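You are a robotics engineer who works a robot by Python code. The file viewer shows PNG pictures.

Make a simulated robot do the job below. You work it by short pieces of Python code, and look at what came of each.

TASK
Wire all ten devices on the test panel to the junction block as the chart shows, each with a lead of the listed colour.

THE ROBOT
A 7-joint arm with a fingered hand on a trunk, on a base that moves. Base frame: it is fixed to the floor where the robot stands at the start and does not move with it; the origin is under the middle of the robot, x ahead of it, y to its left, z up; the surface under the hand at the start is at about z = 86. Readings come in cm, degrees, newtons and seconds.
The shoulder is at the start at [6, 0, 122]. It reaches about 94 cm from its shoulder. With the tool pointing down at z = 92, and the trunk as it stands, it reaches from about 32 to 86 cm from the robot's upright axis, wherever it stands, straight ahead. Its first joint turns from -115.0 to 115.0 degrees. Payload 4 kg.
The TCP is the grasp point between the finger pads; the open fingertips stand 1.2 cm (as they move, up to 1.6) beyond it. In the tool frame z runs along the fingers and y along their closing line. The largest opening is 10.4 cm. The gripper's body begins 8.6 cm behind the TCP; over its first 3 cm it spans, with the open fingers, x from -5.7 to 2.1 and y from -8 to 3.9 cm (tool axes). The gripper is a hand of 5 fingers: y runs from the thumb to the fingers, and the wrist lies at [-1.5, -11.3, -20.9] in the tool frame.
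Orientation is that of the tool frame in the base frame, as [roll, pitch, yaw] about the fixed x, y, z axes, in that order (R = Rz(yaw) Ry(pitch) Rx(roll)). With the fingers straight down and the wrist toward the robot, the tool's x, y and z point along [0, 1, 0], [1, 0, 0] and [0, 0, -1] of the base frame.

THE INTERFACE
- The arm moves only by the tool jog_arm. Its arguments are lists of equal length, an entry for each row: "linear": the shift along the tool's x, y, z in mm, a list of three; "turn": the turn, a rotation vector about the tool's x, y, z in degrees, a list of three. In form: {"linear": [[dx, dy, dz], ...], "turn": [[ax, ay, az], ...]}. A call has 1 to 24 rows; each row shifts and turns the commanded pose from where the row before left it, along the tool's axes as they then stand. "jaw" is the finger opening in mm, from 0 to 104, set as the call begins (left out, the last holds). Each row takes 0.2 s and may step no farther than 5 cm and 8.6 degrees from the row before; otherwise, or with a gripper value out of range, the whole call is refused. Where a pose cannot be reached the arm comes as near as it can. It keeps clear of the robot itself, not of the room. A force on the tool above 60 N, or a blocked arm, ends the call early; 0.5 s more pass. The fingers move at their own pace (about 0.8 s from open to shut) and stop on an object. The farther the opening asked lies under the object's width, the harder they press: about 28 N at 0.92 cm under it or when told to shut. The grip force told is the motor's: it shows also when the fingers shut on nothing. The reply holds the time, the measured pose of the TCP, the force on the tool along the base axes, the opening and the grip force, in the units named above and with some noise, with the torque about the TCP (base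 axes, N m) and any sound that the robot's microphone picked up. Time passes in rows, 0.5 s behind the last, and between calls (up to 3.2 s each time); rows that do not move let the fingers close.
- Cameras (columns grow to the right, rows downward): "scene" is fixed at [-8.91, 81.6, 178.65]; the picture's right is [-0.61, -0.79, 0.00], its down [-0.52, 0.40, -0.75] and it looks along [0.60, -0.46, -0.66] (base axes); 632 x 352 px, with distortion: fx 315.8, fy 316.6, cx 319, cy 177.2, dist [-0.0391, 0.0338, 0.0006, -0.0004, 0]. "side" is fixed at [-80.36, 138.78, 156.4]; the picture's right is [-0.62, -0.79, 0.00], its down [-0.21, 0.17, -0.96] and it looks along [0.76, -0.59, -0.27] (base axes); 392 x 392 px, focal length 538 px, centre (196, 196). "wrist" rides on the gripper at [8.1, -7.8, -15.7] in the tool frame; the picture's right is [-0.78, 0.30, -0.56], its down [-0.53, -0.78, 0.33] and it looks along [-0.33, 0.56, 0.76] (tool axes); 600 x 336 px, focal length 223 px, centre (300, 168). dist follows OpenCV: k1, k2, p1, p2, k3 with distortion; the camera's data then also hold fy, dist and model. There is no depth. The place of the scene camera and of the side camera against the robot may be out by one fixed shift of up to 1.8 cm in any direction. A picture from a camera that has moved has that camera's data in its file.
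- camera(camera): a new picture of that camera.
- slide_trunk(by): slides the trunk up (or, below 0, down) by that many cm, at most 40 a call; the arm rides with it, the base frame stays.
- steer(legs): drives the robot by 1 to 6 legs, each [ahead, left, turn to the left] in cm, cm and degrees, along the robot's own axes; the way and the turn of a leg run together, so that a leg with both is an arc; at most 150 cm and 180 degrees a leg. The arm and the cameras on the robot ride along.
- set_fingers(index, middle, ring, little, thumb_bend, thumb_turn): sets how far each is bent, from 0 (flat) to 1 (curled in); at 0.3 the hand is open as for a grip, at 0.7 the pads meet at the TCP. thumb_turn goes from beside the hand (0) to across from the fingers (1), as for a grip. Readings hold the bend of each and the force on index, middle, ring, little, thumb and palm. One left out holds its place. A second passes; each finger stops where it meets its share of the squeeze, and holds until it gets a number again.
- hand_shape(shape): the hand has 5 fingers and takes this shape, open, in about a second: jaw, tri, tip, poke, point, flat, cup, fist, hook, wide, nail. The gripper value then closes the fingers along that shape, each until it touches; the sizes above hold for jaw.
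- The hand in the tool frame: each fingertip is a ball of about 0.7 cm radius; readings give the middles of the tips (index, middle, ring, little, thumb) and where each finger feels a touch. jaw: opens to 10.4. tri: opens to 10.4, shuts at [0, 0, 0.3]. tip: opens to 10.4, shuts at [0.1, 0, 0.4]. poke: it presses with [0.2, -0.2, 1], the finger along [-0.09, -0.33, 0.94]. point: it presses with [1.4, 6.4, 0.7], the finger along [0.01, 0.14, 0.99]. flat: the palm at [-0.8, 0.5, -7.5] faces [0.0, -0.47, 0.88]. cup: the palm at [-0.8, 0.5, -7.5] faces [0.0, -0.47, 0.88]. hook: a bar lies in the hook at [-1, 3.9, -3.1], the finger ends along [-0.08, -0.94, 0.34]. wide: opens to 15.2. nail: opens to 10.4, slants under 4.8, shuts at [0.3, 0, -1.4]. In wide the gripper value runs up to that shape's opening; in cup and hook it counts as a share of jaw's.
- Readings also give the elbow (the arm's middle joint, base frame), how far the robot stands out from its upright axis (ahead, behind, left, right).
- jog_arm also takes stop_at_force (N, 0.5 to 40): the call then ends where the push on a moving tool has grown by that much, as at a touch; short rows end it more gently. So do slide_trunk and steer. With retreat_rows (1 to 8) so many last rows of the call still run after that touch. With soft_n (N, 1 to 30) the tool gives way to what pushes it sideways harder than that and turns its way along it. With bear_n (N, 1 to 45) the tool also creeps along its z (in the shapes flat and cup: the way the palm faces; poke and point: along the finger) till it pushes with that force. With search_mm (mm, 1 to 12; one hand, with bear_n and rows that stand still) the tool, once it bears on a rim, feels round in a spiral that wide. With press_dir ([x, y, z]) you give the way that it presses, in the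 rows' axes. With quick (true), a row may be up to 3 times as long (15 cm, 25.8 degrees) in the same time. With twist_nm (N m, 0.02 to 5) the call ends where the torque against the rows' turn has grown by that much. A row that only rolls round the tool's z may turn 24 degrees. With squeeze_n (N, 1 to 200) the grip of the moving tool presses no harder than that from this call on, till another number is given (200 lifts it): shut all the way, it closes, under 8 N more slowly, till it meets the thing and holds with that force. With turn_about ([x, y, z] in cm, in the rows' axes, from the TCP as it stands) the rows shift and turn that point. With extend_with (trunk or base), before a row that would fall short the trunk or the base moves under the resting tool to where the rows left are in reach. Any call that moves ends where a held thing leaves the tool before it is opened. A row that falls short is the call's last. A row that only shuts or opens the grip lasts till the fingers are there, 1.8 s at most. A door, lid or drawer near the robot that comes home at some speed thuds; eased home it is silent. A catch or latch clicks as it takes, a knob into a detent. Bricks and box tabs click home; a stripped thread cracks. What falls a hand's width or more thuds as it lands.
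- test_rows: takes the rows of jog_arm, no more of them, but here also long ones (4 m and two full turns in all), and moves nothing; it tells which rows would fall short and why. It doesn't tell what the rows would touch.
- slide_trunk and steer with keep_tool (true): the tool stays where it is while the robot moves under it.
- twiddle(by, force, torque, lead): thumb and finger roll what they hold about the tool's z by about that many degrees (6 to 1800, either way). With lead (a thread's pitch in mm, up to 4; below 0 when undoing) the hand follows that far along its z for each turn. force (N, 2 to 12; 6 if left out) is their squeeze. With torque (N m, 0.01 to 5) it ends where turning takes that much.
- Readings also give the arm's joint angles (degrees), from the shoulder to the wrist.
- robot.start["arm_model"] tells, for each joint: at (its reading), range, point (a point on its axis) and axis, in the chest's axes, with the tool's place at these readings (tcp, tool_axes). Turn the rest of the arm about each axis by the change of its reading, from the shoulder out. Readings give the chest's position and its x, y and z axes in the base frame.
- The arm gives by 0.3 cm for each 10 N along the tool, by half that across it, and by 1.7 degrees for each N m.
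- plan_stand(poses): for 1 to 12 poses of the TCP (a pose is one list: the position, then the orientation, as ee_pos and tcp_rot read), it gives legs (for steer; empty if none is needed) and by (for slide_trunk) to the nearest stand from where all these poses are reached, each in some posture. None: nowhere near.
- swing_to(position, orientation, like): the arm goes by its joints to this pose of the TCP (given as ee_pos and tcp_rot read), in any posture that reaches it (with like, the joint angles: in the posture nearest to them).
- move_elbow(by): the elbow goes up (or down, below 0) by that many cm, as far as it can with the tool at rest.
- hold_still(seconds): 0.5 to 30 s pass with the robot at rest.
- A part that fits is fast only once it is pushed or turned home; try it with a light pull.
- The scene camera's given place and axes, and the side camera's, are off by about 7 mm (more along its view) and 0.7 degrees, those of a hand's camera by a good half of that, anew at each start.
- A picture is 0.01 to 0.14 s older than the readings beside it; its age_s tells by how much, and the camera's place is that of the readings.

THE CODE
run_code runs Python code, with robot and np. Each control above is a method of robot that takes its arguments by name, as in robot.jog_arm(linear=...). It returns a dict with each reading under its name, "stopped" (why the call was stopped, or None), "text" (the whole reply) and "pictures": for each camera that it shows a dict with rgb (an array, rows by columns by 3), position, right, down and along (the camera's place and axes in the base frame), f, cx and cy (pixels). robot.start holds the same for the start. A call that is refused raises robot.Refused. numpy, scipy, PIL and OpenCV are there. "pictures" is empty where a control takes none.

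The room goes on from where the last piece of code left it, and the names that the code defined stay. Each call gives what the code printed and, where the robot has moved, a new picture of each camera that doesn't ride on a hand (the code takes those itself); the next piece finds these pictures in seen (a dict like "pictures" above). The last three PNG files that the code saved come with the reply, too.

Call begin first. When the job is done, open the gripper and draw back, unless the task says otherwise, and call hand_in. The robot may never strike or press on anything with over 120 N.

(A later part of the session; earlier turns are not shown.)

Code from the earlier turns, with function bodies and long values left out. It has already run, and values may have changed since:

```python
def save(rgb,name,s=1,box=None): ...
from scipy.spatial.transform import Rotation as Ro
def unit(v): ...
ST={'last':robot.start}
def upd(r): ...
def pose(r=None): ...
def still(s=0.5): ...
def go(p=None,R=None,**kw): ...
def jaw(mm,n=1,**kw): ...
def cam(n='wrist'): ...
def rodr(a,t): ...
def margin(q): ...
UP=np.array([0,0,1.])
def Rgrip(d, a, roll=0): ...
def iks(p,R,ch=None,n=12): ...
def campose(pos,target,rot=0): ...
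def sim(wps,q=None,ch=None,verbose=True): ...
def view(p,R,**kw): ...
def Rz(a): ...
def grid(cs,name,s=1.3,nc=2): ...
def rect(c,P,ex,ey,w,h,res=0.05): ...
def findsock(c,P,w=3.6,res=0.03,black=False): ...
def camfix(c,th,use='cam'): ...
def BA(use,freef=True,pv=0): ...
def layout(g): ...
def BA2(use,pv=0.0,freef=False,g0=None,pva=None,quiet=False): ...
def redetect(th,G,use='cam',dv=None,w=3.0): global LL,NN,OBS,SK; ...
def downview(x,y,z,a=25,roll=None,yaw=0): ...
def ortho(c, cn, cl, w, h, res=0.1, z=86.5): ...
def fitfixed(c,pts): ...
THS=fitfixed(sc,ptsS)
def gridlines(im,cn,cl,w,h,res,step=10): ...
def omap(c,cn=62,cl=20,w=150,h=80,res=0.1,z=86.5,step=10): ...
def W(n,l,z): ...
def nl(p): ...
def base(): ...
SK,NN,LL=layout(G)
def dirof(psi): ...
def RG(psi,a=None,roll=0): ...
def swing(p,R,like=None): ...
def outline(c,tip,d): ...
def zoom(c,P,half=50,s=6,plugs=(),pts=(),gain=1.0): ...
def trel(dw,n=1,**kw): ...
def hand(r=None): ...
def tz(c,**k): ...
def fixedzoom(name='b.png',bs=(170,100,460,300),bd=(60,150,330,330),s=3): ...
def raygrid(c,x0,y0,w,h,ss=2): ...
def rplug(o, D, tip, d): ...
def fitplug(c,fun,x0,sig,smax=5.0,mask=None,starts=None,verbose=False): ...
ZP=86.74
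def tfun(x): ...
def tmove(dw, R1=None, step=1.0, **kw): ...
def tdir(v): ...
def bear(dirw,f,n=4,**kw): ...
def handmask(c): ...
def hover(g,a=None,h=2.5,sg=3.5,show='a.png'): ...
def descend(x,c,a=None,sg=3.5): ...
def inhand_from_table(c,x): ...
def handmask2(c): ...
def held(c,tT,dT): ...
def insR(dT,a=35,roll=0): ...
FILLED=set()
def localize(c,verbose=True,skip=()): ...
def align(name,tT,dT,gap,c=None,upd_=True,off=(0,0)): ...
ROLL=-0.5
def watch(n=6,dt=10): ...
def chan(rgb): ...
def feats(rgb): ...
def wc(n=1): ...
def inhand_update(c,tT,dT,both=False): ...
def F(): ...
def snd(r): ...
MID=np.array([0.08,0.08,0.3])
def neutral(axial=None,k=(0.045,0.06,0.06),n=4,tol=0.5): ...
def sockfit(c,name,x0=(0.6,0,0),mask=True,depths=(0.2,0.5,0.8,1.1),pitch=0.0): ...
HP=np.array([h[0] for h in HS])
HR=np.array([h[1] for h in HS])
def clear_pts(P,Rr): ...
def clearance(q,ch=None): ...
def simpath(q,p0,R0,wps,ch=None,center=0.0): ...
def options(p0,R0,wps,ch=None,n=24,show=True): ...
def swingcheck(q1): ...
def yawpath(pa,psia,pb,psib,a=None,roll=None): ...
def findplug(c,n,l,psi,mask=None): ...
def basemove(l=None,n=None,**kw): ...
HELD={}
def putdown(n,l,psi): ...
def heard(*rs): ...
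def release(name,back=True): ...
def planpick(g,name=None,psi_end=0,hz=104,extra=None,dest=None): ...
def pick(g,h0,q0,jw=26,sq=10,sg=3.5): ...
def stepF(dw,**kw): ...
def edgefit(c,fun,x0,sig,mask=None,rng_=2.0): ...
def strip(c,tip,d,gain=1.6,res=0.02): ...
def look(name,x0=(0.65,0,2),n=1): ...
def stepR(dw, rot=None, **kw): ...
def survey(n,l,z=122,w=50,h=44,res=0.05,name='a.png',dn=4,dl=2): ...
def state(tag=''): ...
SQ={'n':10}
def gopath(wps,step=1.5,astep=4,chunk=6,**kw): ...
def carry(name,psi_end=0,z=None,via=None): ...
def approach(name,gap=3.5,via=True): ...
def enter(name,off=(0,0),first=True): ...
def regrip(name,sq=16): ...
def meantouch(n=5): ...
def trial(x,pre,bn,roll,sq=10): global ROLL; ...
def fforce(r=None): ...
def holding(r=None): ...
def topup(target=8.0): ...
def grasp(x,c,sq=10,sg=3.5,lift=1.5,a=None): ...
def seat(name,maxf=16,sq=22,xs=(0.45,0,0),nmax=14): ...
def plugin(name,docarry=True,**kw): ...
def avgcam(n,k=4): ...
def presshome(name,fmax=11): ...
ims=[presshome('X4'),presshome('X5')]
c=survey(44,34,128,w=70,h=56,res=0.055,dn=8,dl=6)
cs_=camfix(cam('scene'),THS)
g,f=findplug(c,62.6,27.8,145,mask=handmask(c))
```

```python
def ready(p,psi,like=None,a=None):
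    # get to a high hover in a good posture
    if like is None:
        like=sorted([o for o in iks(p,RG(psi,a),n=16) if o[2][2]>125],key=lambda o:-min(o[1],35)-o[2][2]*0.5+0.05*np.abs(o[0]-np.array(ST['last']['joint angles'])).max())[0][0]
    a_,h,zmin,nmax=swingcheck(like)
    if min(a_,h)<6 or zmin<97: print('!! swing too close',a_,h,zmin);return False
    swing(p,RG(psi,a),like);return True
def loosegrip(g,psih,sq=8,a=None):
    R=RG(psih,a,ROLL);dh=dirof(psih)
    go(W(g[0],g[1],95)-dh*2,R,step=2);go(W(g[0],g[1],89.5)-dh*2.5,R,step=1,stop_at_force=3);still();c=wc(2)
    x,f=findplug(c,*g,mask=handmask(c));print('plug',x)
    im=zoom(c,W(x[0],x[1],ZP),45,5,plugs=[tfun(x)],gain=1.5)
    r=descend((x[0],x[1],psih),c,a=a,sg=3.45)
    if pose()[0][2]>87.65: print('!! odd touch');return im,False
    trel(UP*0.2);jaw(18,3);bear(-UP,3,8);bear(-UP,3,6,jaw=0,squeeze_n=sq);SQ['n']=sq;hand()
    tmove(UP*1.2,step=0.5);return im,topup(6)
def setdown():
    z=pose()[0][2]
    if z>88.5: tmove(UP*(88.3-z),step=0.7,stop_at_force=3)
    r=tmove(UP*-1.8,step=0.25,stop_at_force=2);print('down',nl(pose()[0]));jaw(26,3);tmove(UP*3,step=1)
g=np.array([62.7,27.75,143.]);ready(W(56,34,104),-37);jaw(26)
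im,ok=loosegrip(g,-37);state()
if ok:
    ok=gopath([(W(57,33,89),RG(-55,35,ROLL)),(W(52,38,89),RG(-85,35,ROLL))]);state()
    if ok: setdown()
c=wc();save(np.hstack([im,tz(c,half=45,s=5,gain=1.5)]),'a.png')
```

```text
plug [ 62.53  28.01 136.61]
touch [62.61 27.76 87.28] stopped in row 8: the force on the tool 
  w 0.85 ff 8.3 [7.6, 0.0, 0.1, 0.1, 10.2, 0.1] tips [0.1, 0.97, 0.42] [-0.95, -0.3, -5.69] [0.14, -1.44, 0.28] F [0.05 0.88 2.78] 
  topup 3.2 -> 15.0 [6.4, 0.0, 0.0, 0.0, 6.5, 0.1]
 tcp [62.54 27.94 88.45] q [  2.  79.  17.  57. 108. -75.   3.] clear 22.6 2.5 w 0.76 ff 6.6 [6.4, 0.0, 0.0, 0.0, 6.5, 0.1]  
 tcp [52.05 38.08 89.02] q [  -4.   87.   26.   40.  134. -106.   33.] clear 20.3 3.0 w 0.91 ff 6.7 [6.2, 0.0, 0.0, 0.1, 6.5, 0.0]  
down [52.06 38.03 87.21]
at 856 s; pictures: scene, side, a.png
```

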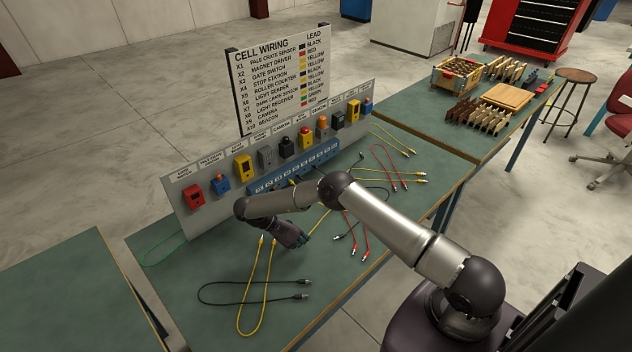

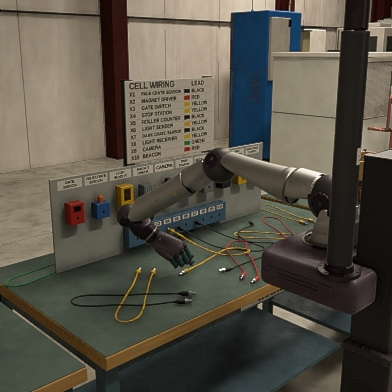

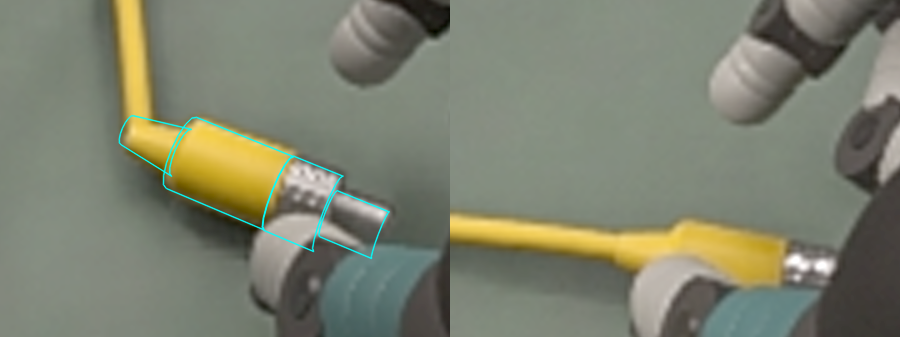

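```python
def descend(x,c,a=None,sg=3.5,yoff=0.0):
    d=dirof(x[2]);R=RG(x[2],a,ROLL);p,Rt=c['tool']
    tgt=W(x[0],x[1],0)+d*(3.25-sg)+dirof(x[2]+90)*yoff
    dw=tgt-p;dw[2]=0
    tmove(dw+UP*(88.2-p[2]),R@Rt.T)
    r=tmove(UP*-2.0,step=0.2,stop_at_force=3)
    print('touch',nl(pose()[0]),r['stopped'] and r['stopped'][:20])
    return r
def trial(x,pre,bn,roll,yoff,sq=10):
    global ROLL
    ROLL=roll
    x,c,im=hover(x);descend(x,c,yoff=yoff)
    trel(UP*0.2);jaw(pre,3);r=bear(-UP,bn,8);hand()
    r=bear(-UP,bn,6,jaw=0,squeeze_n=sq);hand();print('   z',pose()[0][2])
    tmove(UP*1.0,step=0.5);meantouch(4)
    jaw(0,2,squeeze_n=200);t0=ST['last']['t'];out=[]
    for i in range(5):
        r=still(4);out.append((round(r['t']-t0),r['gripper_width'],r['finger_force'],r['finger forces'][0]))
        if r['finger forces'][0]<0.5: break
    else:
        meantouch(3);jaw(0,1,squeeze_n=8);tmove(UP*-1.3,step=0.2,stop_at_force=2)
    print('    ',out)
    jaw(26,3);tmove(UP*2.5);still();c=wc(1);x,f=findplug(c,*x,mask=handmask(c));ROLL=-0.5
    return x
go(W(52,38,103),step=2);ready(W(50,36,104),95)
go(W(52,36,94),RG(95,35,ROLL),step=2);still();c=wc();x,f=findplug(c,52,38.2,98,mask=handmask(c));print(x,f);state()
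print('C');x=trial(x,16,3,2.0,0.0)
print('D');x=trial(x,16,3,-0.5,0.25)
print('E');x=trial(x,16,3,2.0,0.25)
```

```text
[52.2  38.04 94.52] 0.24913017239761123
 tcp [52.14 36.08 94.22] q [ 36.  57.  20.  98.  78.  30. -92.] clear 30.8 8.1 w 2.81 ff 0.0 [0.1, 0.0, 0.0, 0.0, 0.0, 0.0]  
C
plug [51.98 37.9  98.3 ] 0.369
touch [52.15 37.58 87.46] stopped in row 9: th
  w 1.62 ff 0.6 [0.0, 0.0, 0.0, 0.0, 0.4, 0.0] tips [0.11, 1.32, 0.36] [-0.75, -0.46, -5.03] [0.03, -1.5, 0.35] F [-0.38 -0.29  1.67] 
  w 1.29 ff 5.1 [7.5, 0.0, 0.0, 0.0, 5.1, 0.1] tips [0.13, 1.18, 0.39] [-0.79, -0.19, -5.92] [-0.02, -1.31, 0.17] F [ 0.35 -0.3   2.6 ] 
   z 87.14
   touch depth [0.42 0.31] along [0.28 0.19] y [ 0.8  -0.68] F [3.2 3.4 4.3 1.3] tips [0.13, 1.18, 0.39] [0.01, -1.34, 0.34]
   touch depth [0.25 0.28] along [0.33 0.3 ] y [ 0.68 -0.67] F [10.9 11.  12.4  1.1] tips [0.15, 1.1, 0.4] [0.1, -1.21, 0.31]
     [(4, 1.05, 13.1, 10.6), (8, 1.04, 12.6, 10.5), (12, 1.04, 12.6, 10.5), (16, 1.04, 12.4, 10.6), (20, 1.07, 12.6, 10.8)]
D
plug [52.21 37.84 98.35] 0.367
touch [51.94 37.68 87.29] stopped in row 8: th
  w 1.56 ff 0.6 [0.3, 0.1, 0.0, 0.0, 4.1, 0.0] tips [0.13, 1.33, 0.4] [-0.81, -0.3, -4.85] [0.16, -1.49, 0.3] F [-0.23 -0.62  1.78] 
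  w 1.14 ff 10.5 [7.8, 0.1, 0.0, 0.0, 9.5, 0.1] tips [0.07, 1.08, 0.42] [-0.74, -0.27, -5.96] [0.01, -1.19, 0.32] F [-1.13 -0.56  2.52] 
   z 87.19
   touch depth [0.39 0.4 ] along [0.29 0.26] y [ 0.69 -0.8 ] F [ 7.6  7.4 10.1  1.1] tips [0.07, 1.08, 0.42] [0.1, -1.41, 0.27]
   touch depth [0.33 0.31] along [0.22 0.23] y [ 0.71 -0.71] F [22.9 23.1 28.2  0.8] tips [0.05, 1.02, 0.28] [0.14, -1.06, 0.24]
     [(4, 0.82, 27.8, 22.1), (8, 0.82, 28.2, 22.1), (12, 0.82, 27.8, 22.2), (16, 0.82, 27.9, 22.3), (20, 0.82, 27.8, 22.9)]
E
plug [ 52.98  38.14 102.63] 0.373
touch [52.67 37.89 87.32] stopped in row 8: th
  w 1.66 ff 1.0 [1.1, 0.0, 0.0, 0.0, 0.9, 0.0] tips [0.08, 1.26, 0.32] [-0.75, -0.5, -5.03] [-0.03, -1.5, 0.24] F [-0.13 -0.06  1.17] 
  w 1.41 ff 10.1 [8.2, 0.0, 0.1, 0.0, 8.8, 0.0] tips [0.03, 1.24, 0.36] [-0.79, -0.14, -5.91] [0.07, -1.29, 0.2] F [-0.66 -0.82  2.84] 
   z 87.16
   touch depth [0.33 0.32] along [0.21 0.25] y [ 0.69 -0.7 ] F [6.5 6.2 8.6 1.4] tips [0.03, 1.24, 0.36] [0.07, -1.29, 0.2]
     [(4, 0.94, 28.4, 21.9), (8, 0.93, 28.6, 22.0), (12, 0.93, 28.3, 21.7), (16, 0.92, 28.0, 21.9), (20, 0.92, 27.9, 22.1)]
at 989 s; pictures: scene, side
```

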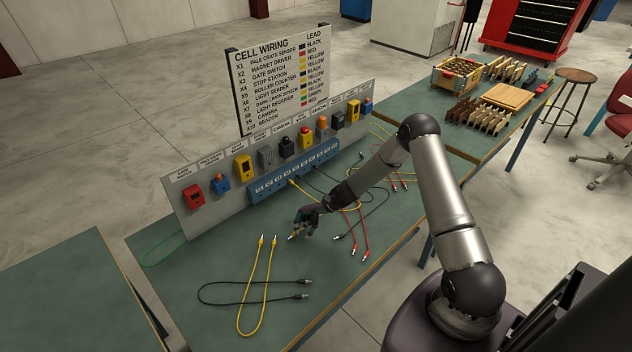

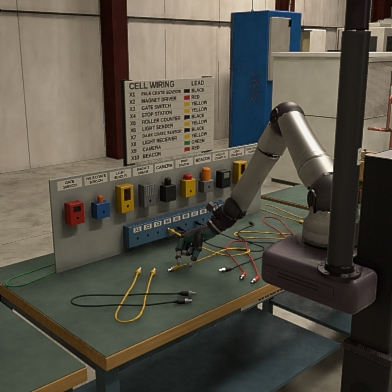

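```python
ROLL=2.0
def grasp(x,c,sq=10,sg=3.5,lift=1.2,a=None,tries=3):
    for k in range(tries):
        r=descend(x,c,a=a,sg=sg,yoff=0.22+0.08*k);SQ['n']=sq
        z=pose()[0][2]
        if z>87.7 or not r['stopped']: print('!! odd touch height');return None
        trel(UP*0.15);jaw(16,3);r=bear(-UP,3,8)
        r=bear(-UP,3,6,jaw=0,squeeze_n=sq);hand()
        c1=wc(2);p,R=c1['tool']
        zt=0.5*(p[2]+pose()[0][2]);dep=np.clip(0.5*(zt-ZP)+0.5*0.38,0.3,0.48)
        dT=R.T@dirof(x[2]);B=W(x[0],x[1],0);B[2]=p[2]-dep
        tT=R.T@(B+dirof(x[2])*3.25-p)
        t2,d2,xx,f=inhand_update(c1,tT,dT);t2,d2,xx2,f=inhand_update(c1,t2,d2)
        print('  in hand',t2,d2,'shift',xx+xx2,'depth',round(zt-ZP,2))
        HELD.update(t=t2,d=d2,g=x)
        im=tz(c1,gain=1.6,half=45,s=5,plugs=[held(c1,t2,d2)])
        tmove(UP*lift,step=0.3);r=still(1);hand()
        if fforce()>5.5 and r['gripper_width']>1.0 and abs(d2[1])<0.12: return im
        if k==tries-1: break
        print('  regrasp');tmove(UP*-1.5,step=0.25,stop_at_force=2);jaw(24,3);tmove(UP*2.5);still()
        x,c,_=hover(x,sg=sg)
    topup();return im
_seat_src=None
def release(name,back=True):
    r=jaw(24,2);h=heard(r)
    r=tmove(UP*3-NN*3,step=1.0,stop_at_force=5);still();c=localize(wc(2),False,skip=(name,));xs,fun=sockfit(c,name,depths=(0.7,1.1),mask=False)
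    print(' released; depth fit',xs,h,heard(r),r['stopped'] or '');FILLED.add(name)
    return zoom(c,SK[name]-NN*2,55,4.5,gain=1.6)
def seat(name,maxf=16,sq=20,xs=(0.45,0,0),nmax=14):
    ims=[];xs=np.array(xs,float)
    r,f_=stepF([0,0,0])
    for i in range(2):
        if -f_[0]>4 or not holding(): break
        r,f_=stepR(NN*0.15+LL*np.clip(f_[1]*0.08,-0.1,0.1)+UP*np.clip(f_[2]*0.08,-0.1,0.1),-UP*0.5)
    if not holding(): print('!! lost');return False,ims
    if ST['last']['finger_force']<0.7*min(SQ['n'],28) or SQ['n']>17:
        c,x_,fun,pm=look(name,xs);print('   eased grip; depth',x_,f_)
        if x_[0]<0.42: return False,[strip(c,*fun(x_))]
        trel(NN*f_[0]*0.02,1);regrip(name);xs=x_
        if not holding(): print('!! lost');return False,ims
    r,f_=stepF([0,0,0],jaw=0,squeeze_n=sq);SQ['n']=sq
    pA,RA=pose();snap=False;extra=0
    for i in range(nmax):
        if not holding(): print('!! lost');break
        c,xs,fun,pm=look(name,xs);ims.append(strip(c,*fun(xs)))
        p,R=c['tool'];cl=clear_pts((p+HP@R.T)[:2],HR[:2]).min()
        if abs(xs[2])>9 or np.degrees(Ro.from_matrix(pose()[1]@RA.T).magnitude())>14: print('   too askew',xs);break
        lat=f_[1:];m=np.linalg.norm(lat)
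        push=0.24 if (m<1.3 and -f_[0]<maxf and abs(xs[2])<3.5) else (0.0 if m>2.2 or -f_[0]>=maxf or abs(xs[2])>3.5 else 0.1)
        yaw=np.clip(xs[2]+(1.0 if push>0.2 else 0),-3,3) if not snap else 0
        if abs(yaw)<0.8: yaw=0
        if cl<0.9 and yaw>0 and not snap: print('   camera near the panel');break
        if snap: push=0.2
        cor=np.clip(lat*0.08,-0.2,0.2);ff=0.22*push if -f_[0]>3 else 0
        r,f_=stepR(NN*push+LL*(cor[0]+np.radians(yaw)*2.7)+UP*(cor[1]+ff),-UP*yaw);adv=nl(pose()[0]-pA)
        print('   seen',xs,'pinch',pm,'| push',push,f_,r['finger forces'][0],heard(r),r['stopped'] or '')
        if 'snap' in heard(r) or 'click' in heard(r): snap=True;xs[0]=1.05
        if snap:
            extra+=1
            if (extra>1 and -f_[0]>11) or extra>3: break
        if r['stopped'] or adv[0]>1.3 or abs(f_[2])>4.5 or -f_[0]>maxf+3 or pm[0]>-1.5: break
        if -f_[0]>=maxf and m<0.8 and abs(xs[2])<1.5: break
    k=min(f_[0]+(6 if snap else 2),0);trel(NN*k*0.04+UP*k*0.01,1)
    return snap,ims
go(W(48,32,103),step=2);still();c=wc(2)
save(omap(c,40,28,30,26,0.04,86.6,2),'a.png')
h1,op1=planpick((32.1,26.5,100),'X2')
```

```text
[  15.   40.  -40.  119. -102.  -77.   76.] -> [-30.  95. -72.  49.  38.  38. 110.] {'margin': 30.13, 'err': 0.0, 'arm': 20.79, 'hand': 1.21, 'elbow': 118.4, 'trav': 220.45, 'score': 37.28}
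   [  37.   33.  -14.  119. -112.  -63.   80.] -> [-31. 102. -87.  49.  58.  43. 103.] {'margin': 30.13, 'err': 0.0, 'arm': 19.17, 'hand': 1.21, 'elbow': 114.36, 'trav': 289.93, 'score': 30.18}
   [100.  57.  65. 119.  -1.  34. -45.] -> [ 15.  89.  57.  49.  60. -69. -27.] {'margin': 14.65, 'err': 0.0, 'arm': 21.02, 'hand': 1.2, 'elbow': 122.05, 'trav': 178.56, 'score': 27.27}
   [ 89.  44.  49. 119.  29.  37. -71.] -> [ 19. 101.  85.  49.  35. -78. -36.] {'margin': 21.97, 'err': 0.0, 'arm': 19.33, 'hand': 1.22, 'elbow': 114.77, 'trav': 205.64, 'score': 25.06}
 swing [38.1  9.5 94.6 48. ]
at 991 s; pictures: scene, side, a.png
```

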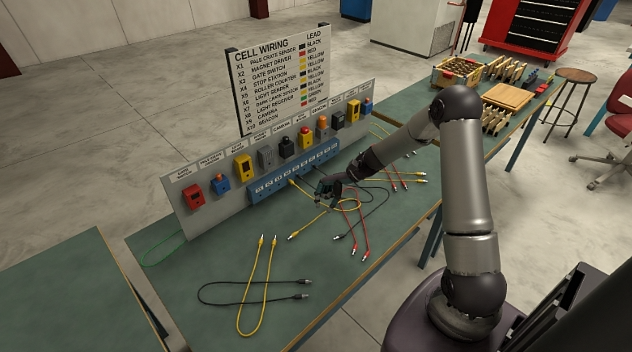

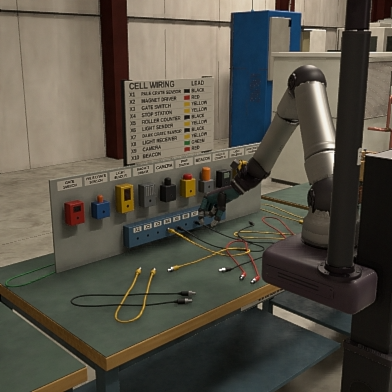

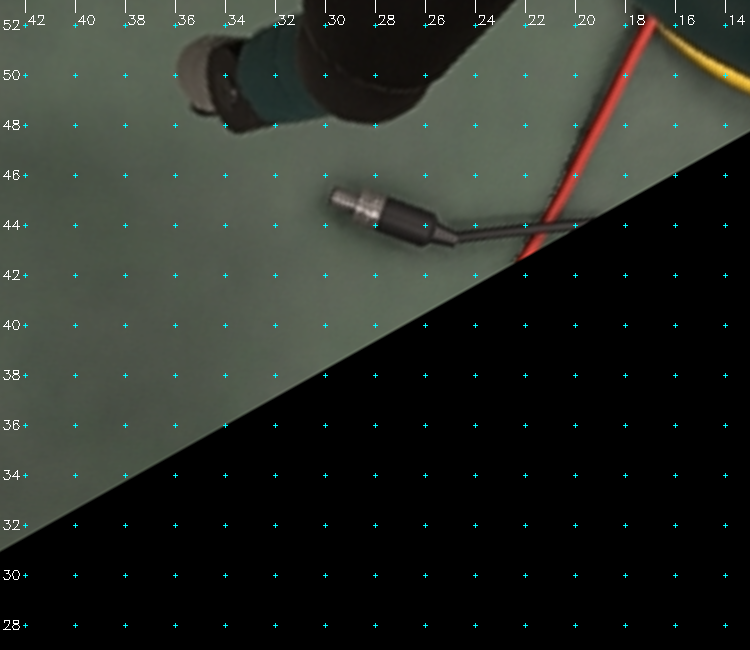

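```python
basemove(28,-20)
g=(32.1,26.5,100)
h0,op=planpick(g,None,psi_end=0,dest=W(52,32,96))
q0=[o for o in op if o['q0'][4]>0][0]['q0'];print(q0)
ims=pick(g,h0,q0)
if ims: save(np.hstack(ims),'a.png')
```

```text
base [-20.    28.1    0.17 121.5 ] None
   [-11.  47. -45. 109. -84. -72.  94.] -> [-55.  76. -59.  89.  23.  24. 117.] {'margin': 36.59, 'err': 0.0, 'arm': 24.68, 'hand': 1.21, 'elbow': 129.89, 'trav': 150.26, 'score': 59.74}
   [ 70.  59.  62. 109.  -3.  21. -27.] -> [ 15.  69.  48.  89.  72. -76.   0.] {'margin': 36.6, 'err': 0.0, 'arm': 24.84, 'hand': 1.21, 'elbow': 125.68, 'trav': 133.5, 'score': 55.02}
   [ 74.  67.  70. 109. -31.  23.  -4.] -> [ -4.  57.  18.  89.  92. -56.   4.] {'margin': 36.59, 'err': 0.0, 'arm': 24.26, 'hand': 1.21, 'elbow': 122.89, 'trav': 174.32, 'score': 50.34}
   [ 12.  38. -15. 109. -96. -55.  94.] -> [-61.  89. -75.  89.  57.  34.  95.] {'margin': 36.59, 'err': 0.0, 'arm': 25.98, 'hand': 1.2, 'elbow': 121.82, 'trav': 211.49, 'score': 48.18}
 swing [38.3  9.1 94.2 41.8]
[ 64.4   52.04  52.62 108.56  23.99  22.11 -49.52]
over tcp [32.4  24.91 94.89] q [ 62.  65.  47. 104.  20.  18. -55.] clear 32.7 9.0 w 2.57 ff 0.1 [0.0, 0.1, 0.1, 0.0, 0.0, 0.1]  
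plug [ 32.41  26.2  100.96] 0.204
touch [32.32 25.87 87.29] stopped in row 8: th
  w 1.01 ff 9.8 [9.3, 0.1, 0.0, 0.0, 9.3, 0.0] tips [0.01, 1.24, 0.39] [-0.81, -0.22, -5.67] [-0.01, -1.22, 0.36] F [ 0.68 -0.19  2.39] 
  in hand [ 2.65 -0.1   2.38] [ 0.81 -0.03  0.58] shift [-0.08 -0.2  -1.5 ] depth 0.44
  w 1.08 ff 4.6 [4.1, 0.0, 0.1, 0.0, 4.2, 0.1] tips [0.11, 1.26, 0.38] [-0.81, -0.32, -5.67] [0.12, -1.23, 0.33] F [ 0.17  0.2  -0.29] 
  regrasp
plug [ 32.11  26.19 104.11] 0.178
touch [31.93 25.99 87.17] stopped in row 8: th
  w 1.29 ff 9.7 [7.7, 0.1, 0.0, 0.0, 9.3, 0.1] tips [0.06, 1.01, 0.33] [-0.84, -0.24, -5.82] [0.13, -1.47, 0.3] F [-0.29 -0.27  2.57] 
  in hand [ 2.58 -0.29  2.32] [ 0.82 -0.05  0.57] shift [-0.21 -0.21 -2.57] depth 0.44
  w 1.26 ff 9.7 [7.8, 0.0, 0.0, 0.1, 7.3, 0.0] tips [0.17, 0.98, 0.36] [-0.79, -0.21, -5.83] [0.03, -1.42, 0.19] F [ 0.01  0.01 -0.32] 
held tcp [31.85 25.86 88.2 ] q [ 60.  76.  45.  99.  14.  18. -59.] clear 26.4 2.3 w 1.26 ff 9.7 [7.8, 0.0, 0.0, 0.1, 7.3, 0.0]
at 1028 s; pictures: scene, side, a.png
```

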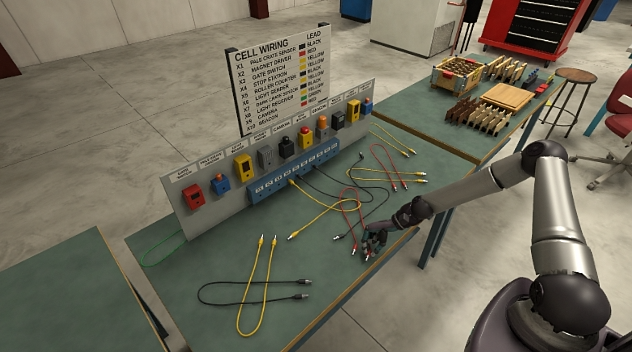

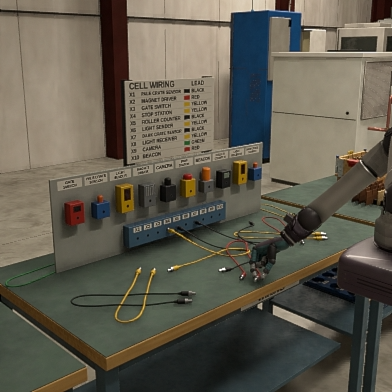

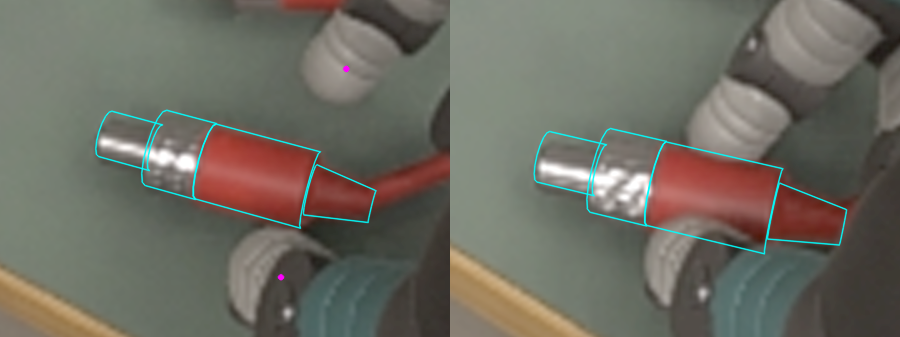

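```python
g=HELD['g']
ok=gopath([(W(33,26,94),RG(g[2],35,ROLL))]+yawpath(W(33,26,94),g[2],W(52,30,97),45));state()
if ok:
    basemove(30,-2,keep_tool=True);state();ok=topup()
if ok:
    HELD['g']=np.array([52,30,45.]);plugin('X2')
```

```text
tcp [51.96 30.08 97.16] q [ 31.  66.  47.  90.  52. -34. -30.] clear 31.2 11.2 w 1.21 ff 9.8 [7.9, 0.0, 0.1, 0.1, 7.3, 0.0]  
base [ -2.46  29.93   0.18 121.39] None
 tcp [51.78 30.28 97.26] q [ 50.  61.  54. 125.  31. -48. -11.] clear 32.2 11.2 w 1.21 ff 9.9 [7.8, 0.1, 0.0, 0.1, 7.3, 0.0]  
 carry tcp [66.21 33.47 95.6 ] q [ 18.  76.  56.  84.  65. -81.  -5.] clear 26.4 9.9 w 1.21 ff 10.3 [7.3, 0.0, 0.0, 0.1, 6.9, 0.1]  
pre tcp [69.93 33.13 92.18] q [ 13.  82.  53.  71.  64. -80.  -8.] clear 22.6 6.5 w 1.2 ff 9.7 [7.1, 0.0, 0.1, 0.0, 6.9, 0.1]  
 loc [('X1', 0.91), ('X2', 0.92), ('X3', 0.93), ('magnet', 0.88)] shift [-0.03  0.11  0.06] res 0.4
 tip-socket [-3.8   0.17  0.09] dir [3.86 0.25] inhand [-0.05 -0.12 -3.54] -17.261
 loc [('X1', 0.93), ('X2', 0.91), ('X3', 0.94), ('magnet', 0.88)] shift [ 0.02  0.11 -0.06] res 0.4
 tip-socket [-1.15  0.08 -0.  ] dir [-0.21 -0.07] inhand 0 0
 loc [('X1', 0.95), ('X2', 0.89), ('X3', 0.94), ('magnet', 0.89)] shift [0.14 0.16 0.08] res 0.3
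 tip-socket [-0.48 -0.07 -0.06] dir [-0.19 -0.12] inhand 0 0
 entered: tip [ 0.26 -0.07  0.01] F [-0.04  0.32  0.39] stopped in row 3: the held thing left the tool; the commanded pose is now the measured one
  w 0.0 ff 3.4 [0.1, 0.0, 0.0, 0.0, 0.0, 0.0] tips [0.06, 0.66, 0.54] [-0.88, -0.43, -4.81] [0.0, -0.8, 0.3] F [-0.04  0.32  0.39] 
end tcp [74.03 33.07 92.09] q [  7.  86.  53.  55.  67. -80. -14.] clear 19.1 2.2 w 0.0 ff 3.4 [0.1, 0.0, 0.0, 0.0, 0.0, 0.0] {'stopped in row 3': 'the held thing left the tool; the commanded pose is now the measured one'} stopped in row 3: the held thing left the tool; the commanded pose is now the measured one
RESULT X2 False
at 1051 s; pictures: scene, side, a.png
```

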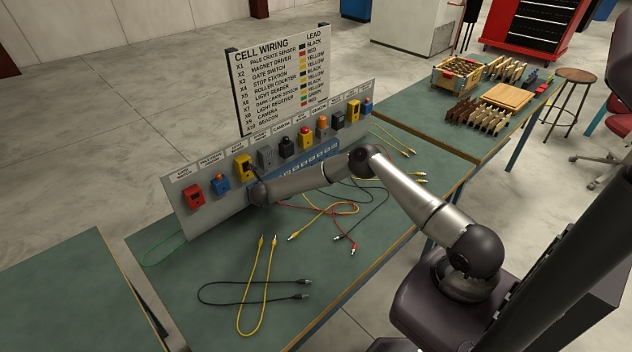

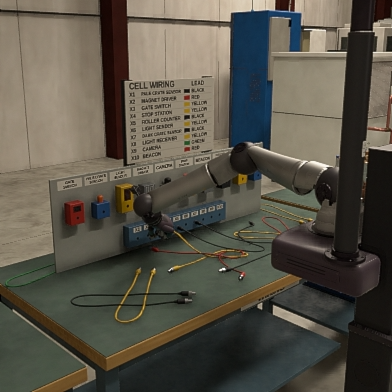

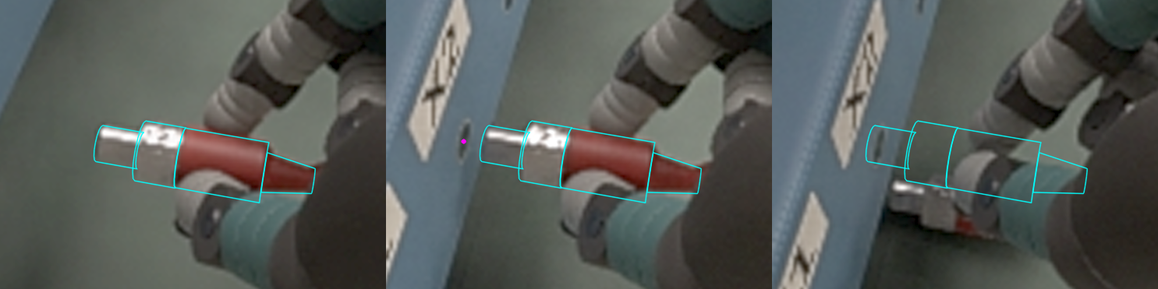

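```python
jaw(25);tmove(-NN*4+UP*1.5,step=1);
r=upd(robot.move_elbow(by=8));state()
go(W(68,34,93),RG(10,35,ROLL),step=1.5);still();c=localize(wc(2));state()
save(omap(c,68,32,30,22,0.035,86.6,2),'a.png')
```

```text
tcp [69.99 33.08 93.47] q [-10.  68.  11.  68. 103. -59.  -6.] clear 23.5 6.3 w 2.52 ff 0.0 [0.1, 0.0, 0.0, 0.0, 0.1, 0.0]  
 loc [('X1', 0.93), ('X2', 0.93), ('X3', 0.93), ('magnet', 0.88)] shift [ 0.02  0.03 -0.08] res 0.3
 tcp [67.88 34.   93.15] q [ -8.  62.   8.  83.  89. -43.  -0.] clear 27.4 7.1 w 2.52 ff 0.1 [0.0, 0.0, 0.0, 0.0, 0.0, 0.1]
at 1057 s; pictures: scene, side, a.png
```

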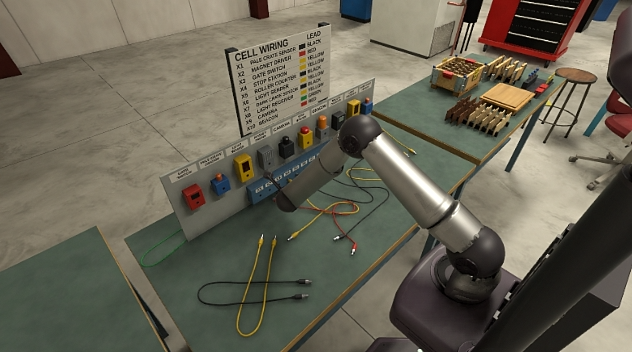

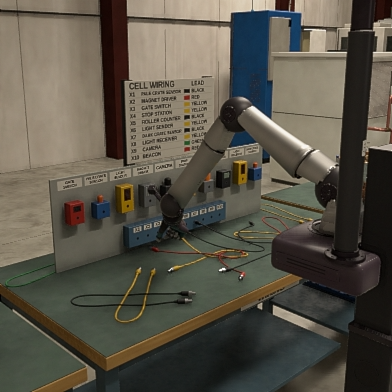

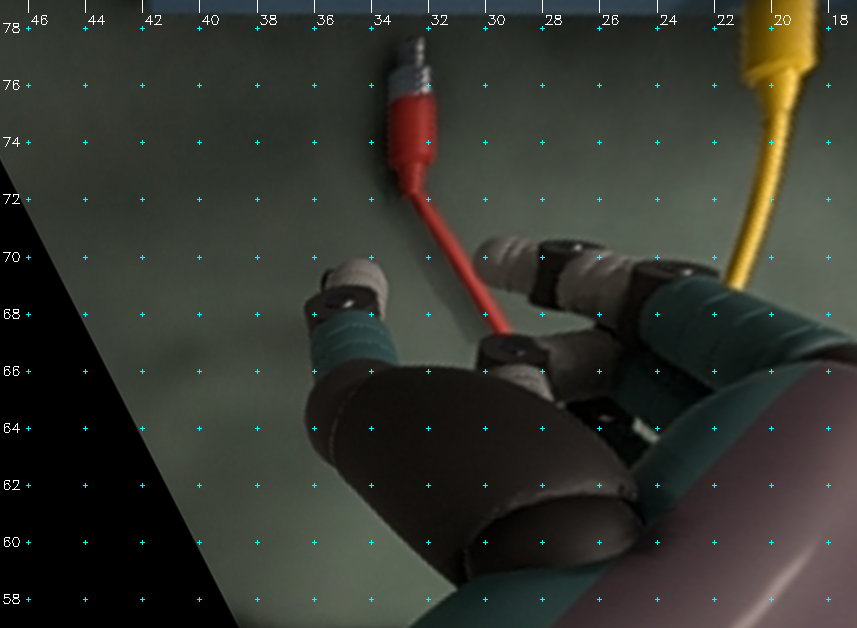

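```python
x,f=findplug(c,74.4,32.6,-2,mask=handmask(c));print(x)
x,c,im=hover(x);im2=grasp(x,c,lift=0.9);meantouch(4)
gopath([(pose()[0]-NN*4.5,pose()[1])]);meantouch(3)
im0=approach('X2',gap=3.0,via=False);meantouch(3)
sdv=avgcam('side',3);c=localize(wc(1),False)
save(np.hstack([im2[:330,:440],im0[:330,:440],zoom(sdv,SK['X2']-NN*5,11,20,plugs=[held(c,HELD['t'],HELD['d'])],gain=1.8)]),'a.png')
```

```text
[74.17 32.63  1.19]
plug [74.23 32.69 -0.2 ] 0.278
touch [74.12 32.76 87.22] stopped in row 8: th
  w 1.38 ff 9.8 [9.4, 0.1, 0.0, 0.0, 9.1, 0.1] tips [0.05, 1.08, 0.24] [-0.77, -0.21, -5.9] [0.0, -1.32, 0.14] F [-0.34  0.16  2.17] 
  in hand [ 2.54 -0.38  2.27] [ 0.81 -0.1   0.57] shift [ 0.09 -0.23 -6.11] depth 0.44
  w 1.23 ff 4.4 [3.2, 0.0, 0.1, 0.1, 3.0, 0.0] tips [0.04, 1.16, 0.38] [-0.81, -0.35, -5.74] [-0.16, -1.27, 0.29] F [ 0.04 -0.29 -0.1 ] 
  regrasp
plug [74.26 32.89  7.19] 0.267
touch [73.88 32.96 87.21] stopped in row 8: th
  w 1.32 ff 10.3 [8.7, 0.1, 0.1, 0.1, 8.8, 0.1] tips [0.13, 1.19, 0.34] [-0.83, -0.23, -5.82] [0.11, -1.39, 0.23] F [-0.17  0.9   2.33] 
  in hand [ 2.57 -0.27  2.26] [ 0.82 -0.07  0.57] shift [-0.25 -0.32 -3.96] depth 0.38
  w 1.25 ff 10.3 [8.0, 0.0, 0.0, 0.1, 7.6, 0.1] tips [0.13, 1.19, 0.34] [-0.74, -0.21, -5.86] [-0.02, -1.2, 0.21] F [-0.34 -0.13 -0.17] 
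   touch depth [0.31 0.35] along [0.27 0.21] y [ 0.66 -0.73] F [7.9 7.5 9.8 1.2] tips [0.13, 1.19, 0.34] [-0.02, -1.2, 0.21]
   touch depth [0.31 0.31] along [0.22 0.2 ] y [ 0.7  -0.69] F [ 7.9  7.7 10.   1.2] tips [0.13, 1.19, 0.34] [0.05, -1.21, 0.31]
pre tcp [70.68 33.33 91.99] q [ -9.  70.  12.  67. 100. -57.  -6.] clear 22.9 6.0 w 1.23 ff 10.2 [7.8, 0.0, 0.1, 0.0, 7.6, 0.1]  
 loc [('X1', 0.91), ('X2', 0.93), ('X3', 0.94), ('magnet', 0.87)] shift [-0.06  0.13  0.02] res 0.4
 tip-socket [-3.06  0.19 -0.06] dir [1.17 0.09] inhand [-0.02 -0.04 -1.07] -18.752
   touch depth [0.3  0.27] along [0.23 0.21] y [ 0.82 -0.72] F [ 7.9  7.5 10.4  1.2] tips [0.06, 1.23, 0.43] [0.05, -1.25, 0.34]
at 1096 s; pictures: scene, side, a.png
```

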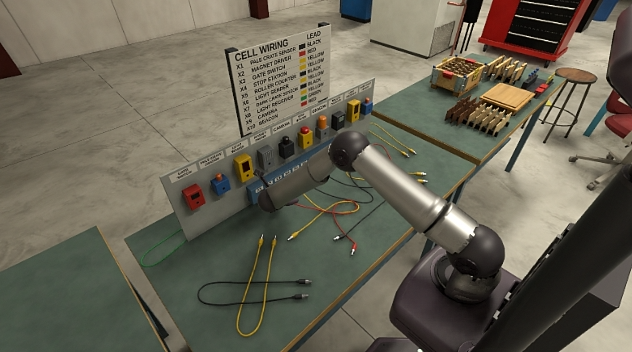

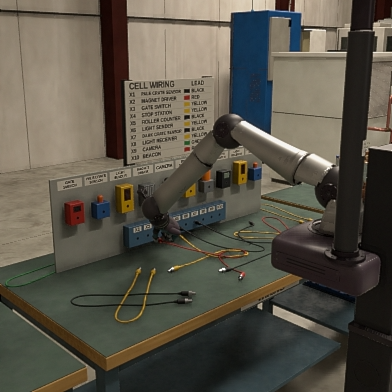

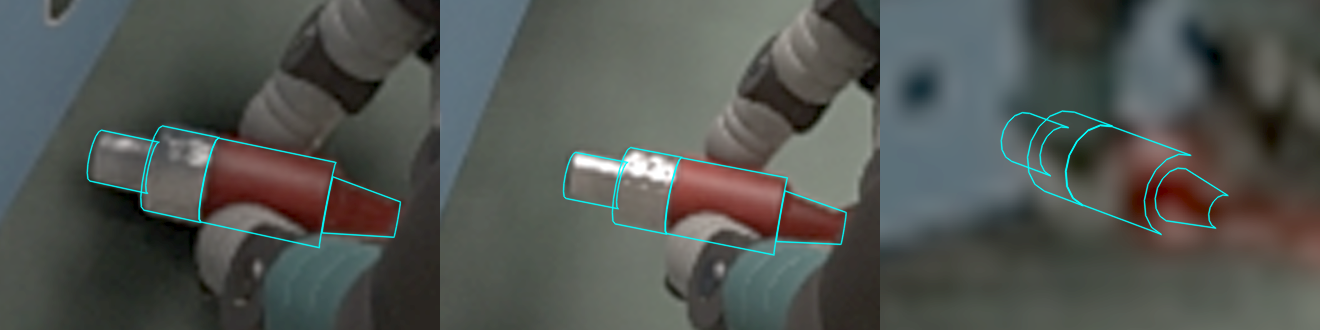

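```python
def tdepth(r=None):
    t=(r or ST['last']).get('touch')
    if not t or t[0] is None or t[4] is None: return None
    T=np.array([t[0],t[4]]);return (T@np.array([-0.574,0,0.819])).round(2),(T@np.array([0.819,0,0.574])).round(2)
def enter(name,off=(0,0),first=True):
    t2,d2=HELD['t'],HELD['d']
    if first: tmove(HELD['dw']+LL*off[0]+UP*off[1],HELD['dR'],step=0.5,stop_at_force=4);topup()
    c=localize(wc(),False);c,_,_,dw,dR,e=align(name,t2,d2,0.45,c,upd_=False,off=off)
    tmove(dw,step=0.4,stop_at_force=4);topup()
    c,_,_,dw,dR,e=align(name,t2,d2,0.3,upd_=False,off=off)
    if np.abs(nl(dw)[1:]).max()>0.08: tmove(dw,stop_at_force=4)
    im=tz(c,gain=1.6,plugs=[held(c,t2,d2)],pts=[SK[name]],half=55,s=4.5)
    for i in range(7):
        if not topup(): break
        r,f_=stepF(NN*0.18);print('     in',f_,r['finger_force'],r['gripper_width'],tdepth())
        if -f_[0]>2.0 or r['stopped']: break
    c=localize(wc(),False,skip=(name,));e=nl(held(c,t2,d2)[0]-SK[name]);print(' entered: tip',e,'F',f_,r['stopped'] or '')
    im2=tz(c,gain=1.6,plugs=[held(c,t2,d2)],half=55,s=4.5)
    return e[0]>0.2 and holding(),[im,im2]
def align(name,tT,dT,gap,c=None,upd_=True,off=(0,0)):
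    c=c or wc();c=localize(c,False)
    t2,d2,xx,f=inhand_update(c,tT,dT) if upd_ else (tT,dT,0,0)
    tip,d=held(c,t2,d2);e=nl(tip-SK[name]);print(' tip-socket',e,'dir',np.degrees(nl(d)[1:]),'inhand',xx)
    ax=np.cross(d,NN);dR=rodr(unit(ax),np.arcsin(np.linalg.norm(ax)))
    p,R=c['tool'];pn=SK[name]-NN*gap+LL*off[0]+UP*off[1]-dR@R@t2
    return c,t2,d2,pn-p,dR,e
def finish(name,im0=None):
    ok,ims=enter(name)
    if im0 is not None: ims=[im0]+ims
    if ok:
        ok,st=seat(name)
        if st: grid(st,'b.png',0.75,5)
        if ok: ims.append(release(name))
        else: ims.append(tz(wc(2),gain=1.6,half=55,s=4.5))
    save(np.hstack(ims),'a.png',0.78);state('end');print('RESULT',name,ok)
    return ok
finish('X2')
```

```text
tip-socket [-1.25 -0.    0.01] dir [ 0.28 -0.  ] inhand 0
 tip-socket [-0.41  0.07  0.03] dir [ 0.23 -0.09] inhand 0
     in [-0.49 -0.37 -0.34] 9.2 1.19 (array([0.39, 0.43]), array([0.31, 0.24]))
     in [-0.68 -0.31 -0.32] 9.8 1.19 (array([0.45, 0.31]), array([0.25, 0.23]))
     in [-0.73 -0.21 -0.5 ] 9.9 1.19 (array([0.43, 0.3 ]), array([0.24, 0.31]))
     in [-1.79 -0.08  0.27] 9.8 1.14 (array([0.45, 0.32]), array([0.32, 0.19]))
     in [-3.16 -0.64 -0.21] 9.5 1.14 (array([0.44, 0.39]), array([0.28, 0.09]))
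 entered: tip [ 0.41 -0.04  0.07] F [-3.16 -0.64 -0.21] 
!! lost
end tcp [74.47 33.06 92.11] q [ -8.  76.  14.  55. 102. -60. -14.] clear 19.7 1.8 w 0.0 ff 15.1 [0.0, 0.1, 0.0, 0.0, 0.1, 0.1]  
RESULT X2 False
at 1107 s; pictures: scene, side, a.png
```

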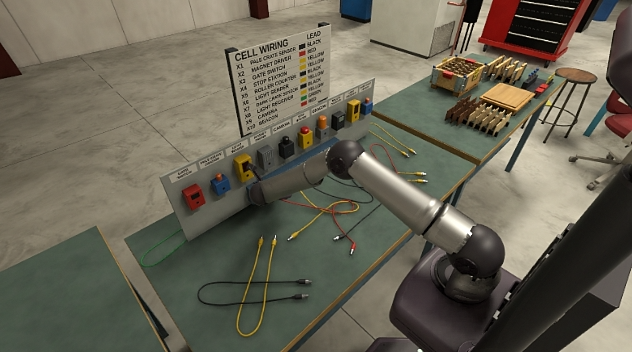

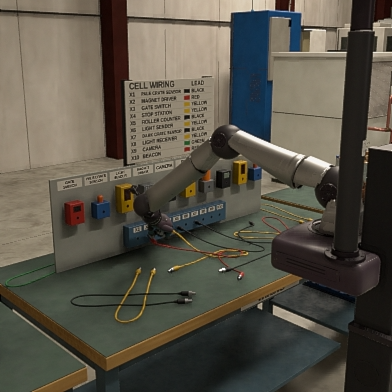

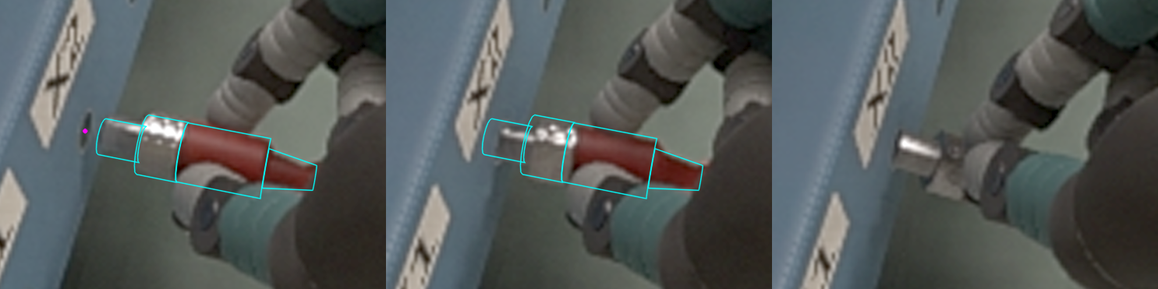

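```python
jaw(26,3);tmove(UP*2.5-NN*1.5,step=0.5);still();cA=localize(wc(2),False,skip=('X2',));state()
sdv=avgcam('side',3)
save(np.hstack([zoom(cA,SK['X2']-NN*2,55,5,gain=1.6)[:410],zoom(sdv,SK['X2']-NN*2,14,20,gain=1.8,pts=[SK['X2']])[:410]]),'a.png')
```

```text
tcp [72.99 33.02 94.65] q [ -8.  70.  14.  61. 102. -60. -12.] clear 21.6 3.4 w 2.62 ff 0.0 [0.1, 0.1, 0.0, 0.1, 0.0, 0.1]
at 1111 s; pictures: scene, side, a.png
```

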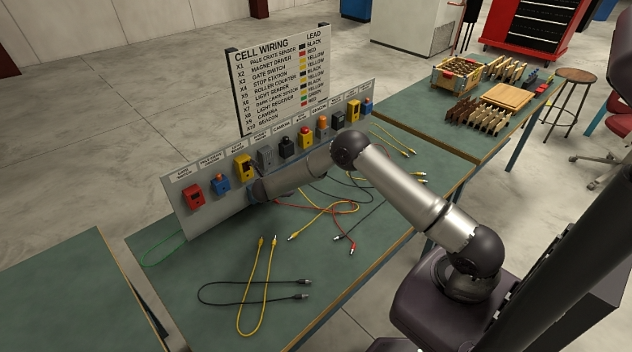

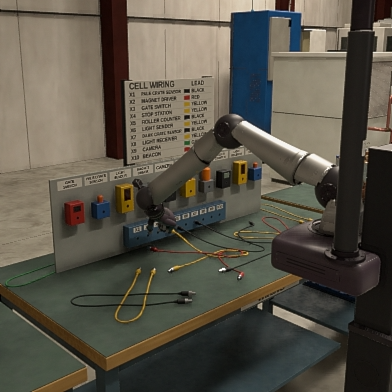

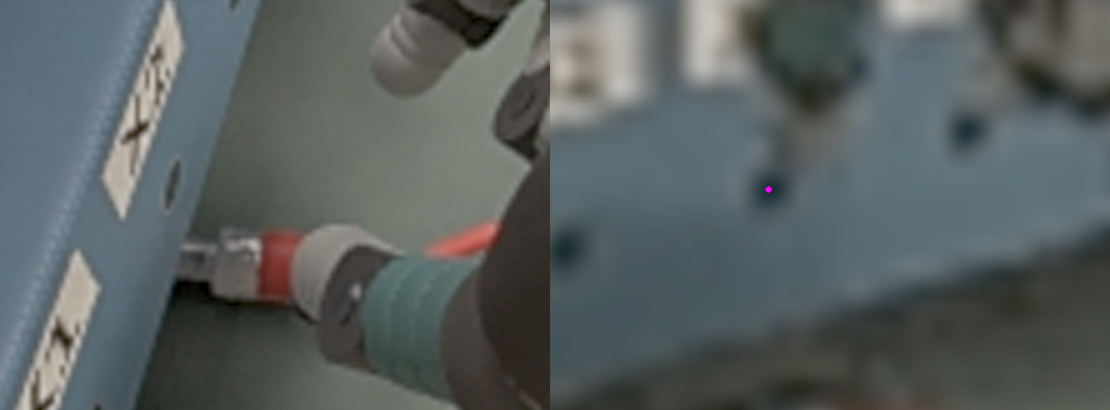

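```python
go(W(69,33.5,92),RG(5,35,ROLL),step=1);still();c=wc(2);x,f=findplug(c,74.4,32.8,8,mask=handmask(c));print(x,f)
save(zoom(c,W(x[0],x[1],ZP),60,5,plugs=[tfun(x)],gain=1.5),'a.png')
def closetest(x,mode,roll=0.5,yoff=0.1,move=None):
    global ROLL
    ROLL=roll;x,c,im=hover(x);descend(x,c,yoff=yoff)
    if mode=='slow4':
        bear(-UP,3.5,6,jaw=20);bear(-UP,3.5,10,jaw=0,squeeze_n=4);hand();bear(-UP,3.5,4,jaw=0,squeeze_n=10)
    elif mode=='nobear':
        bear(-UP,3.5,6,jaw=18);jaw(0,5,squeeze_n=10)
    elif mode=='steps':
        bear(-UP,3.5,6,jaw=19,squeeze_n=200);bear(-UP,3.5,3,jaw=15);hand();bear(-UP,3.5,3,jaw=11.5)
    elif mode=='fingers':
        bear(-UP,3.5,6,jaw=19,squeeze_n=10);upd(robot.set_fingers(index=0.8,thumb_bend=0.8))
    hand();print('   z',pose()[0][2],ST['last']['bend'])
    tmove(UP*1.0,step=0.3);meantouch(4)
    if move is not None: tmove(move,step=0.7);x=x+np.r_[nl(move)[:2],0]
    tmove(UP*-1.3,step=0.2,stop_at_force=2);jaw(24,3);tmove(UP*2.5);still();c=wc(1);x,f=findplug(c,*x,mask=handmask(c))
    return x
print('slow4');x=closetest(x,'slow4',move=-NN*4+LL*2)
print('nobear');x=closetest(x,'nobear')
print('steps');x=closetest(x,'steps')
print('fingers');x=closetest(x,'fingers')
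print('slow4');x=closetest(x,'slow4')
```

```text
[74.68 32.67  6.91] 0.2677922188158842
slow4
plug [74.69 32.79  6.47] 0.307
touch [74.61 32.96 87.24] stopped in row 8: th
  w 1.48 ff 3.9 [3.3, 0.1, 0.1, 0.0, 3.2, 0.0] tips [0.11, 1.32, 0.36] [-0.84, -0.29, -5.45] [0.18, -1.26, 0.16] F [-0.73 -0.6   3.44] 
  w 1.42 ff 10.1 [8.8, 0.0, 0.0, 0.0, 9.6, 0.0] tips [0.08, 1.19, 0.27] [-0.83, -0.17, -5.77] [0.02, -1.15, 0.15] F [-0.29 -0.9   3.24] 
   z 87.1 [0.67, 1.0, 1.0, 1.0, 0.65, 1.0]
   touch depth [0.32 0.22] along [0.23 0.18] y [ 0.84 -0.67] F [7.6 7.7 9.8 1.4] tips [0.08, 1.19, 0.27] [0.02, -1.15, 0.15]
nobear
plug [70.71 35.11  9.63] 0.236
touch [70.64 35.03 87.14] stopped in row 8: th
  w 1.52 ff 10.3 [8.6, 0.0, 0.1, 0.0, 8.6, 0.0] tips [0.08, 1.2, 0.35] [-0.82, -0.2, -5.76] [0.03, -1.12, 0.16] F [-0.14 -0.28  2.46] 
   z 87.1 [0.67, 1.0, 1.0, 1.0, 0.65, 1.0]
   touch depth [0.32 0.34] along [0.27 0.27] y [ 0.82 -0.68] F [2.8 2.8 4.6 1.5] tips [0.11, 1.32, 0.26] [0.01, -1.29, 0.19]
steps
plug [70.61 35.23 12.66] 0.223
touch [70.36 35.19 87.33] stopped in row 8: th
  w 1.26 ff 0.7 [3.2, 0.1, 0.0, 0.0, 1.8, 0.1] tips [0.15, 1.15, 0.4] [-0.91, -0.38, -4.89] [-0.04, -1.57, 0.25] F [-0.5  -0.45  4.45] 
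  w 1.17 ff 0.0 [4.0, 0.0, 0.0, 0.0, 0.6, 0.0] tips [0.07, 1.15, 0.52] [-0.91, -0.38, -4.89] [0.09, -1.58, 0.35] F [-0.63 -1.16  3.79] 
   z 87.35 [0.64, 0.94, 0.96, 0.97, 0.64, 1.0]
   touch depth [0.5  0.44] along [0.18 0.19] y [ 0.56 -0.79] F [0.5 0.5 0.  1.1] tips [0.09, 1.23, 0.5] [-0.02, -1.58, 0.32]
fingers
plug [70.09 35.59 12.45] 0.222
touch [69.83 35.67 87.33] stopped in row 8: th
  w 0.97 ff 6.1 [5.5, 0.0, 0.1, 0.1, 7.0, 0.1] tips [0.49, 1.34, 0.37] [-0.92, -0.43, -4.98] [0.1, -1.11, 0.13] F [-0.08  0.71  2.22] 
   z 87.01 [0.66, 0.95, 0.97, 0.98, 0.64, 1.0]
   touch depth [0.07 0.22] along [0.42 0.29] y [ 0.88 -0.52] F [5.5 5.5 5.3 1. ] tips [0.49, 1.34, 0.37] [-0.07, -1.19, 0.11]
slow4
plug [70.18 35.66 29.18] 0.214
touch [69.84 35.69 87.3 ] stopped in row 8: th
  w 1.36 ff 4.0 [2.9, 0.0, 0.0, 0.1, 4.9, 0.1] tips [0.13, 1.25, 0.34] [-0.83, -0.31, -5.5] [0.14, -1.33, 0.32] F [-1.26  0.22  3.84] 
  w 1.14 ff 9.8 [9.2, 0.1, 0.1, 0.0, 9.5, 0.0] tips [0.13, 1.25, 0.34] [-0.85, -0.27, -5.78] [0.09, -1.2, 0.28] F [-0.97 -0.01  3.54] 
   z 87.15 [0.66, 1.0, 1.0, 1.0, 0.66, 1.0]
   touch depth [0.33 0.31] along [0.22 0.21] y [ 0.7 -0.7] F [3.6 3.6 4.7 1.3] tips [0.12, 1.15, 0.32] [0.07, -1.3, 0.3]
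at 1198 s; pictures: scene, side, a.png
```

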